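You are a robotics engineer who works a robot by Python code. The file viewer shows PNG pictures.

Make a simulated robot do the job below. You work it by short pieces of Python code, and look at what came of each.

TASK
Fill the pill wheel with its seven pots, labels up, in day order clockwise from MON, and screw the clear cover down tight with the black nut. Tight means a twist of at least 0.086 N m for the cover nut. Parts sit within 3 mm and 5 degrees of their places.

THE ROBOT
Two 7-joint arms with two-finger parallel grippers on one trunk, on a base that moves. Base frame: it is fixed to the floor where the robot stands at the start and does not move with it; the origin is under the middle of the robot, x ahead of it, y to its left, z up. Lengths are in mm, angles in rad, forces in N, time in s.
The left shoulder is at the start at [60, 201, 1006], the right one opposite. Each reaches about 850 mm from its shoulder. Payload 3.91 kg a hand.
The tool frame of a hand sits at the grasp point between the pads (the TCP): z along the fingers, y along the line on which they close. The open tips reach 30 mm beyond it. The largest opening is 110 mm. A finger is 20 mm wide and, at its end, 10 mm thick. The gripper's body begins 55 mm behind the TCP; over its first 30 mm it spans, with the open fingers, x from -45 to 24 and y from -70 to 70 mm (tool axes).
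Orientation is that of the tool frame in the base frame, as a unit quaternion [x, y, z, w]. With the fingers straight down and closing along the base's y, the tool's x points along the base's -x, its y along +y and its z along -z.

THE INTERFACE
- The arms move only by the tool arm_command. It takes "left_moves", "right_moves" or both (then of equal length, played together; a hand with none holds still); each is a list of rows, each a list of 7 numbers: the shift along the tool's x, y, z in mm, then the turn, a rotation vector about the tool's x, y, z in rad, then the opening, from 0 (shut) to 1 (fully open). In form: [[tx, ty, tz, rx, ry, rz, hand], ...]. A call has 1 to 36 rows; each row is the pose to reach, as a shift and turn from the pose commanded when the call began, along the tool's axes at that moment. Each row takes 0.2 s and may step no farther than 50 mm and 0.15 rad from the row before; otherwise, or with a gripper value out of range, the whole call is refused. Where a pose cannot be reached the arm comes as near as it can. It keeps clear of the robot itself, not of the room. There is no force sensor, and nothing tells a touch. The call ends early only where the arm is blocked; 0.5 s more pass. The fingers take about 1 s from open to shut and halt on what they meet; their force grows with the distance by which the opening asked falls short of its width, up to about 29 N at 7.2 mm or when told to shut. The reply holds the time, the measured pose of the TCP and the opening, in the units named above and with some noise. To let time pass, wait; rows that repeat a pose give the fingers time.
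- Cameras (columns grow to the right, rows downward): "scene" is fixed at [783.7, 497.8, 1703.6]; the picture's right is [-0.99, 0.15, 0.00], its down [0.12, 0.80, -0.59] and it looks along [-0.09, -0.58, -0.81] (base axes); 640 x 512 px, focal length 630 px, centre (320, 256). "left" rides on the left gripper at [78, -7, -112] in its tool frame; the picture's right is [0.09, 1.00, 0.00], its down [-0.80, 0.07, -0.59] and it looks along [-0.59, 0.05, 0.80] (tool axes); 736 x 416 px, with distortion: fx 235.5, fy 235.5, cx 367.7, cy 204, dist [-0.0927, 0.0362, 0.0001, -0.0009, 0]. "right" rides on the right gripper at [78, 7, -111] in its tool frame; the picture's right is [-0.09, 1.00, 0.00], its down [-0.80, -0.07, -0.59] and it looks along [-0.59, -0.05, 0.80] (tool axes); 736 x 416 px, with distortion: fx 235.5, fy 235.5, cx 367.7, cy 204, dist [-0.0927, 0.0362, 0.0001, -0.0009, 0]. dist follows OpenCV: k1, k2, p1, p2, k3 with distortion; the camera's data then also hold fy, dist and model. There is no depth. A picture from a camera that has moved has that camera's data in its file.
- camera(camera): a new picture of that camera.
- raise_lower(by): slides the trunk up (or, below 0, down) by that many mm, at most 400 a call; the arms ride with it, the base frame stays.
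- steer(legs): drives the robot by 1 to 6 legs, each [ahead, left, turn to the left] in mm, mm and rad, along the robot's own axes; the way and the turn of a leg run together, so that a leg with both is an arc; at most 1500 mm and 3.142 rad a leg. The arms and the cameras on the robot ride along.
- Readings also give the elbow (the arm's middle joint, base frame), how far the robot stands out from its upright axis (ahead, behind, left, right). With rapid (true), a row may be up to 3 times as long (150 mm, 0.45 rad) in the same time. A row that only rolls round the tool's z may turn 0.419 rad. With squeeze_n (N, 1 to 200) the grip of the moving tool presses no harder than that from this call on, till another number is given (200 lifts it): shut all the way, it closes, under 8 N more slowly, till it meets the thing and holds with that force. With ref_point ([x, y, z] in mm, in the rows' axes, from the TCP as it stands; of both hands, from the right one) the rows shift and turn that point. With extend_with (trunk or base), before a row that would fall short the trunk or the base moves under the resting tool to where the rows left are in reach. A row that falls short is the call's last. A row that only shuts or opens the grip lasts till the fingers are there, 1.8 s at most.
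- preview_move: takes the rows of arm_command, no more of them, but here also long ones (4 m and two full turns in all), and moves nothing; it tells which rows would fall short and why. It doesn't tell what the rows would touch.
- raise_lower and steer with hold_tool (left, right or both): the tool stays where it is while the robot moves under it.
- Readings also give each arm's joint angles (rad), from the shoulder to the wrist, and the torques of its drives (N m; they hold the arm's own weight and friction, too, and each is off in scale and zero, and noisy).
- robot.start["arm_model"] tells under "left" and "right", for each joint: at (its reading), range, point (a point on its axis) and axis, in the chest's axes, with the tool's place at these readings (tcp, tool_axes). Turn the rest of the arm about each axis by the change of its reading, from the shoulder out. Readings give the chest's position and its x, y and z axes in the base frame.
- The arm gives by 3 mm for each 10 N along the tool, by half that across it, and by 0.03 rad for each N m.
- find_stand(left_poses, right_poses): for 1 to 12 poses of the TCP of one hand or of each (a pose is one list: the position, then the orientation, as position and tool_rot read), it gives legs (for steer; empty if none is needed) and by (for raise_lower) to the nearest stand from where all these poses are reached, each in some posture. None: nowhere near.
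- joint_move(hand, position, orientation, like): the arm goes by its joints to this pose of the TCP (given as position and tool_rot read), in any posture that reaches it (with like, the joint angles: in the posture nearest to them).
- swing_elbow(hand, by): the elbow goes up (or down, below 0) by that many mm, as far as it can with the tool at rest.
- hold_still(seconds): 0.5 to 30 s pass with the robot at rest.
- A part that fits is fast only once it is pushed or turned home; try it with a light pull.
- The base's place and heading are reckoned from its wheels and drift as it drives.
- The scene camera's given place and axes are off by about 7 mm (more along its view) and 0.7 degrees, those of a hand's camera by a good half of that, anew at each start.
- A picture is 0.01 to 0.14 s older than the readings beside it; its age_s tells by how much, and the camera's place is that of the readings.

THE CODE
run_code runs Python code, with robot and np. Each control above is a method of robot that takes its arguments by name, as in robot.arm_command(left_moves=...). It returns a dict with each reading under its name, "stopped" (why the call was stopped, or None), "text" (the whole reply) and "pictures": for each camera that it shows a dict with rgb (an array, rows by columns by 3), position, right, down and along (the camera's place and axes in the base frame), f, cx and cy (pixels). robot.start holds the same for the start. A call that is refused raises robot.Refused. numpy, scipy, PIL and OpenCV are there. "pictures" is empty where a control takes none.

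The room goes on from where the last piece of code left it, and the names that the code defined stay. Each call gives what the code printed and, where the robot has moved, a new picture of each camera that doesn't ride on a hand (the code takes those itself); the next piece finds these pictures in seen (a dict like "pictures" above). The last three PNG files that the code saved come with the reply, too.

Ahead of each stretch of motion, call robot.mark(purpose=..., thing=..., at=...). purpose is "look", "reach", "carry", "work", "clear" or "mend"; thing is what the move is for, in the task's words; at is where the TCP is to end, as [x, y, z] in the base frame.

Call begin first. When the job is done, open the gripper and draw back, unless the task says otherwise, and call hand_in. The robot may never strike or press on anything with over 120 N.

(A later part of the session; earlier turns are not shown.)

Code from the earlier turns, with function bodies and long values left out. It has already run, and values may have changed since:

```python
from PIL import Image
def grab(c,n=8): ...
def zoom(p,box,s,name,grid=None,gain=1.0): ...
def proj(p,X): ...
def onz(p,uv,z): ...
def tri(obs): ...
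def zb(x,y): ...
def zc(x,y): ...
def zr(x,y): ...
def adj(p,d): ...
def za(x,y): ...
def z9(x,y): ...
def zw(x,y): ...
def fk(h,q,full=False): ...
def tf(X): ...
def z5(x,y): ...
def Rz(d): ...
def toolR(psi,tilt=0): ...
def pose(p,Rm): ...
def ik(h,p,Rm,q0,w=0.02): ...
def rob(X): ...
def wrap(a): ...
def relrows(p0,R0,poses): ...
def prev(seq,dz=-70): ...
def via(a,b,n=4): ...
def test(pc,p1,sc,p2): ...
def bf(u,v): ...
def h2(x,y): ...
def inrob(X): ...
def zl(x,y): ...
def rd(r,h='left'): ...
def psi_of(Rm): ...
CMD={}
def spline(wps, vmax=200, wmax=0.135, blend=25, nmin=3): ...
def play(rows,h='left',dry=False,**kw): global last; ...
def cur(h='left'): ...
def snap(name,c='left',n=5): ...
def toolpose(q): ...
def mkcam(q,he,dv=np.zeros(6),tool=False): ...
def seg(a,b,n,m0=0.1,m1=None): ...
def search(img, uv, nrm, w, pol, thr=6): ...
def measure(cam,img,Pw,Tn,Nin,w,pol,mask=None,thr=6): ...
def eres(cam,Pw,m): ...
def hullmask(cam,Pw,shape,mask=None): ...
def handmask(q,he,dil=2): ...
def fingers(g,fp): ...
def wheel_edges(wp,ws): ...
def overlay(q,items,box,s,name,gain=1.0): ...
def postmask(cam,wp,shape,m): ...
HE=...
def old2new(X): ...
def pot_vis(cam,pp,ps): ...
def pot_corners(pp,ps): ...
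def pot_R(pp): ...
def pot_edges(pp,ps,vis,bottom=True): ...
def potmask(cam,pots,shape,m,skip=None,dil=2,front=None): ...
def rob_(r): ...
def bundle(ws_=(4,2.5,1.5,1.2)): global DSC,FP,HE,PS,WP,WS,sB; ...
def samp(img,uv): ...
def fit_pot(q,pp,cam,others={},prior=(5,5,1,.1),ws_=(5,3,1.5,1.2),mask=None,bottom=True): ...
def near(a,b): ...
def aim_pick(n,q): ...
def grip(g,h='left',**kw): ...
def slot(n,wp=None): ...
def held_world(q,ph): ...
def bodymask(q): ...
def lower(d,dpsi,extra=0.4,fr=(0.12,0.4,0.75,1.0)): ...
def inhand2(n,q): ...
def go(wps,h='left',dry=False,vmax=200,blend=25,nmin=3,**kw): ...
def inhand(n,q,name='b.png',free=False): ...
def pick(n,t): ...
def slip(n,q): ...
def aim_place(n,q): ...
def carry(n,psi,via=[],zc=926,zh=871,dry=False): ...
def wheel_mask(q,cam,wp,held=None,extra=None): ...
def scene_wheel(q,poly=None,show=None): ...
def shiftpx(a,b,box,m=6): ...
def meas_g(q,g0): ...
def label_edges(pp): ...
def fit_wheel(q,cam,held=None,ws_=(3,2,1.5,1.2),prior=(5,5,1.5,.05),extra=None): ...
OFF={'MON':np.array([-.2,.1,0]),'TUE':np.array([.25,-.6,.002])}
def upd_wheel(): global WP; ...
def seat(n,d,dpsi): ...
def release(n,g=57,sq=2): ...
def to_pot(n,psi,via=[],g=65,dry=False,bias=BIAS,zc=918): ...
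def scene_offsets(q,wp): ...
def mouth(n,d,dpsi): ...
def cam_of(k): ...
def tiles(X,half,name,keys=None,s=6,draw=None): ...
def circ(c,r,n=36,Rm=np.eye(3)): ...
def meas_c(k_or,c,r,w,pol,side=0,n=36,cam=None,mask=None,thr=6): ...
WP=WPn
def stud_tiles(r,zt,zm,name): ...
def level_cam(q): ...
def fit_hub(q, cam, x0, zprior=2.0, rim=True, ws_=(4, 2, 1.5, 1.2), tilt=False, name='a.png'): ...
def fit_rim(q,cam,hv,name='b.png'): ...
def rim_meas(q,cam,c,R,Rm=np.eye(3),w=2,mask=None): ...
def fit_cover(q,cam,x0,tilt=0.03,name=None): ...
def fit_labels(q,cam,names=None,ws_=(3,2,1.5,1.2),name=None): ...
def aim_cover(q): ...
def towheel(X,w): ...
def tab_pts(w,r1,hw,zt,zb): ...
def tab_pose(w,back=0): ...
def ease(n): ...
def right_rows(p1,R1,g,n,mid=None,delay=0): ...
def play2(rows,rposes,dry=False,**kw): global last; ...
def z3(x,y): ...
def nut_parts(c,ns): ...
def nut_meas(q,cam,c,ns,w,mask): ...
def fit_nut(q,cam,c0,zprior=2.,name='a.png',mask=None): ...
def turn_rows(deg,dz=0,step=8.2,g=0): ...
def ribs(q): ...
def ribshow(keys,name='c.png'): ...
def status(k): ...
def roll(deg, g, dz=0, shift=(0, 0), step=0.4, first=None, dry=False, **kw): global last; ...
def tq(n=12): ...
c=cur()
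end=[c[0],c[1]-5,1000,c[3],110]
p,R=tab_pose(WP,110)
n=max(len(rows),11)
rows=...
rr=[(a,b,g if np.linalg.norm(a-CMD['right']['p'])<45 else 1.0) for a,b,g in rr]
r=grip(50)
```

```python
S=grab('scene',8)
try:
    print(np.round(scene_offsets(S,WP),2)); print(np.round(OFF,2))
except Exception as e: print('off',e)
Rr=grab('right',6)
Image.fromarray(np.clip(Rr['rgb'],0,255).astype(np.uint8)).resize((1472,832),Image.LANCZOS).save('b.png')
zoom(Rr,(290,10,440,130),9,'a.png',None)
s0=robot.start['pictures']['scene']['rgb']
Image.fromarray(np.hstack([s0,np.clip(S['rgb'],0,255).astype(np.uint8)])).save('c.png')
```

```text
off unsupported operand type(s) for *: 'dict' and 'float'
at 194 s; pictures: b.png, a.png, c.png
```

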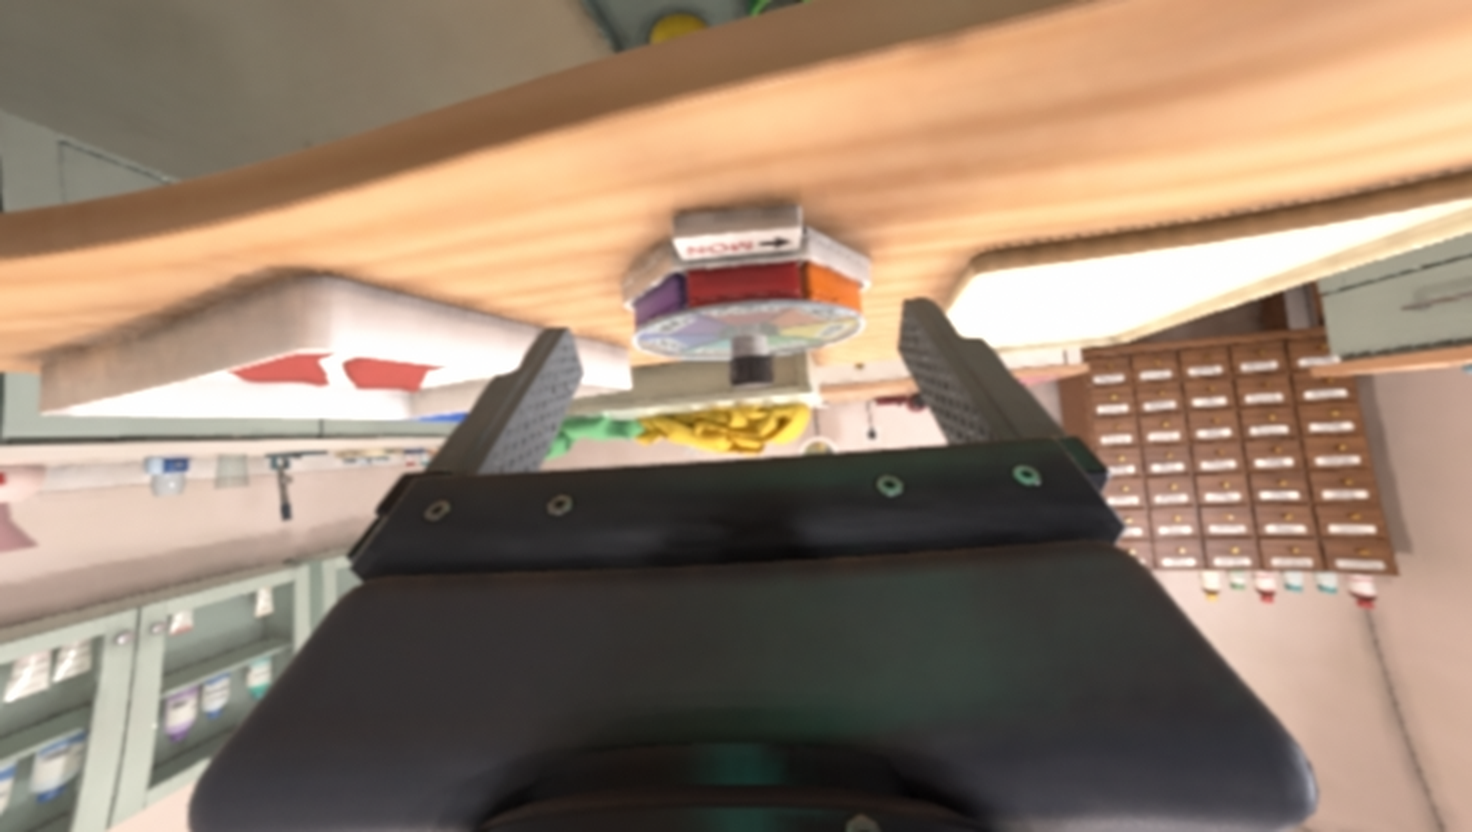

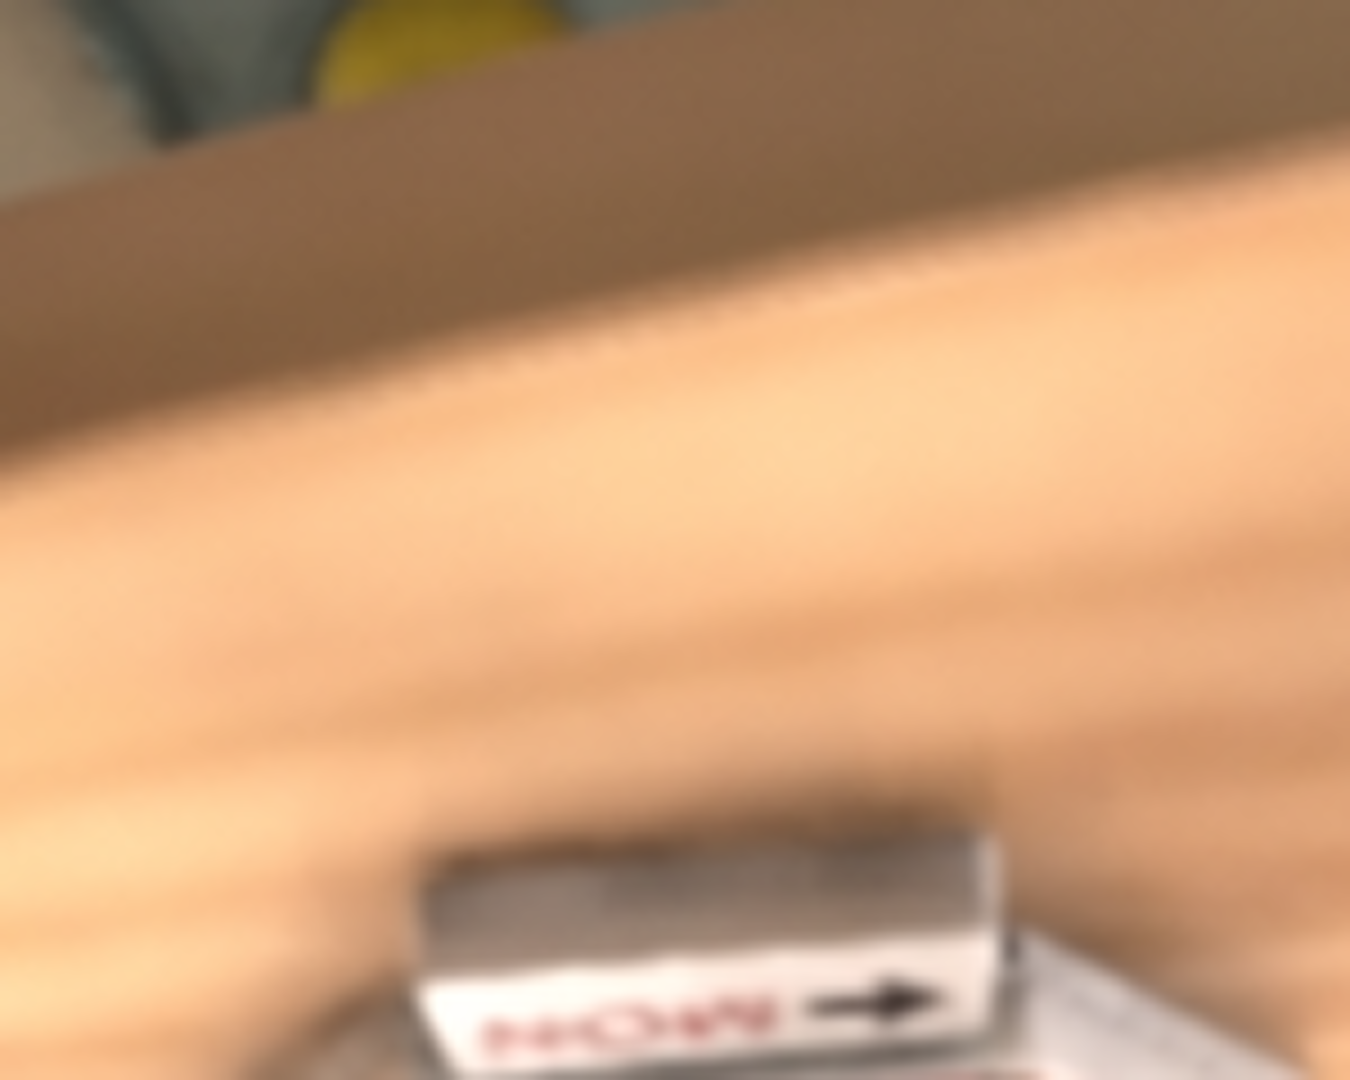

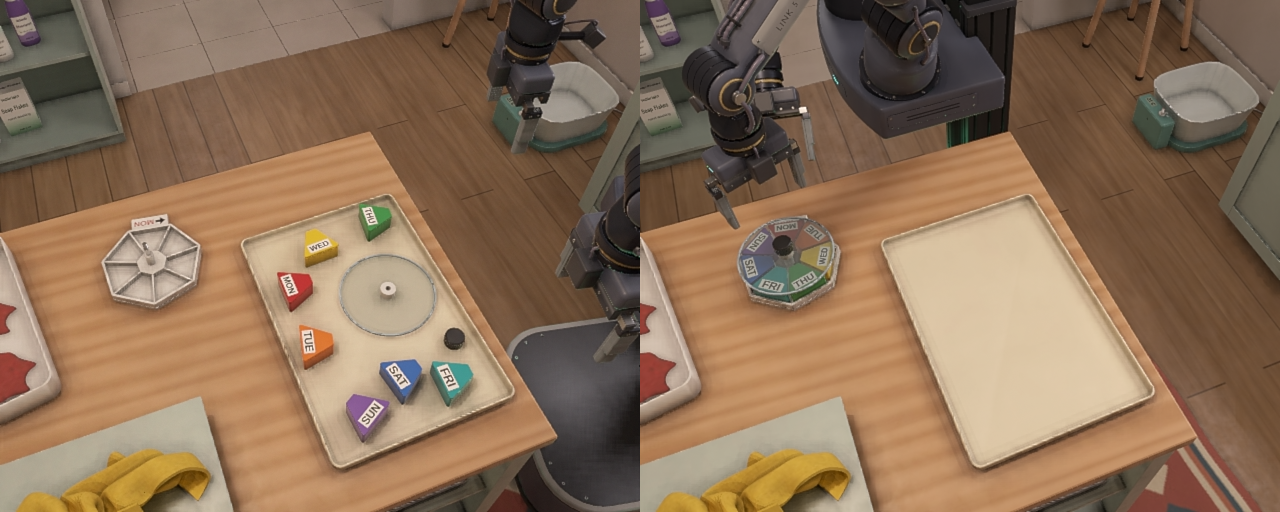

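```python
so=scene_offsets(S,WP)
for k in so: print(k,so[k],'| before',OFF.get(k))
zoom(Rr,(305,95,445,200),9,'a.png',None); im=Image.open('a.png').rotate(180); im.save('a.png')
```

```text
MON [-0.07 -0.53  0.  ] | before [-0.51 -0.02 -0.  ]
TUE [ 0.9  -1.53 -0.  ] | before [ 0.32 -0.84  0.  ]
WED [ 1.07 -0.68 -0.  ] | before [ 0.25 -0.28  0.  ]
THU [ 1.35 -0.32 -0.01] | before [ 0.38  0.66 -0.01]
FRI [ 0.43 -0.44  0.01] | before [-0.45  0.48 -0.  ]
SAT [ 0.54 -1.12 -0.01] | before [-0.24 -0.53 -0.01]
SUN [ 0.43 -0.4  -0.01] | before [-0.01  0.45 -0.  ]
at 194 s; pictures: a.png
```

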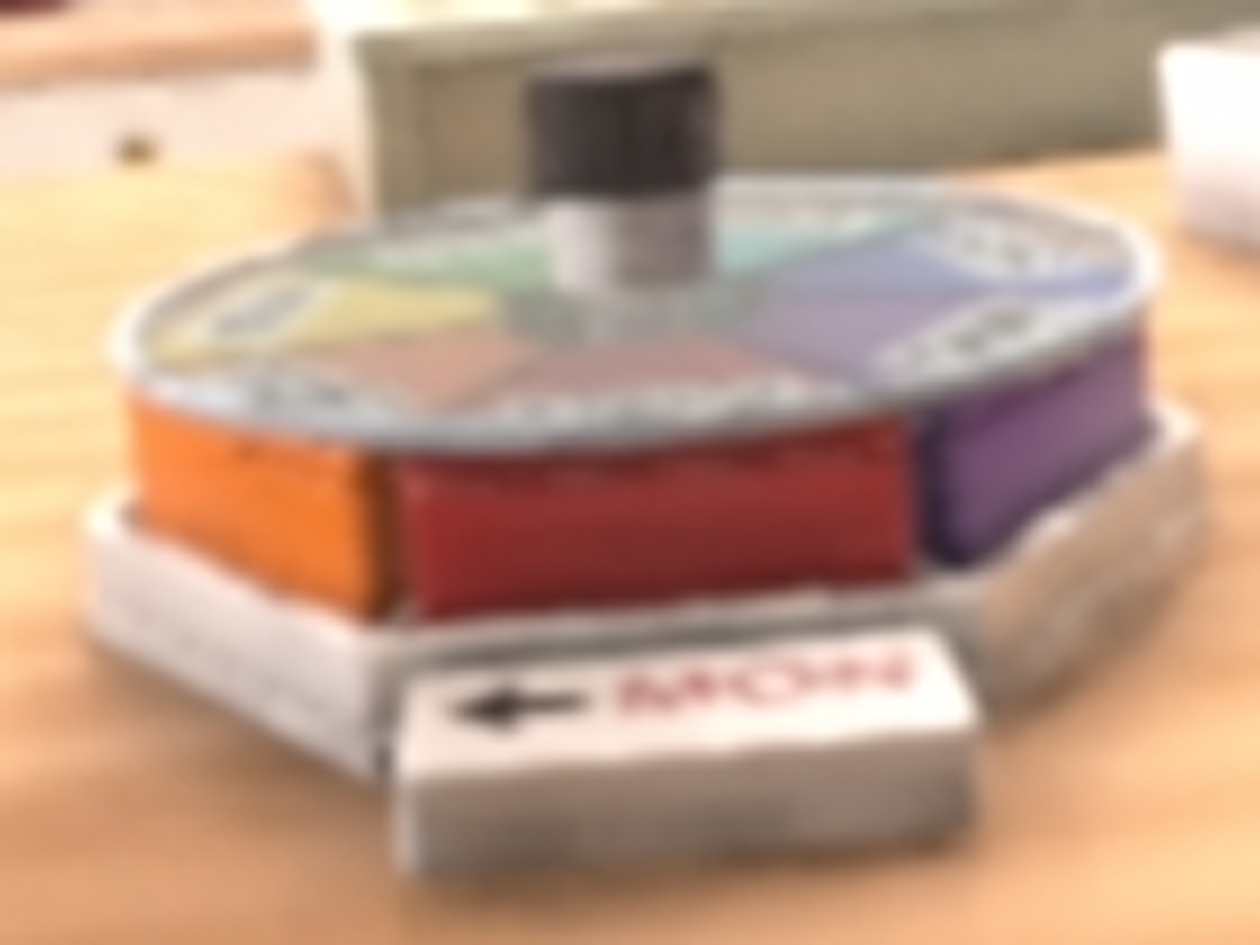

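Request:
hand_in()

```text
Handed in.
```

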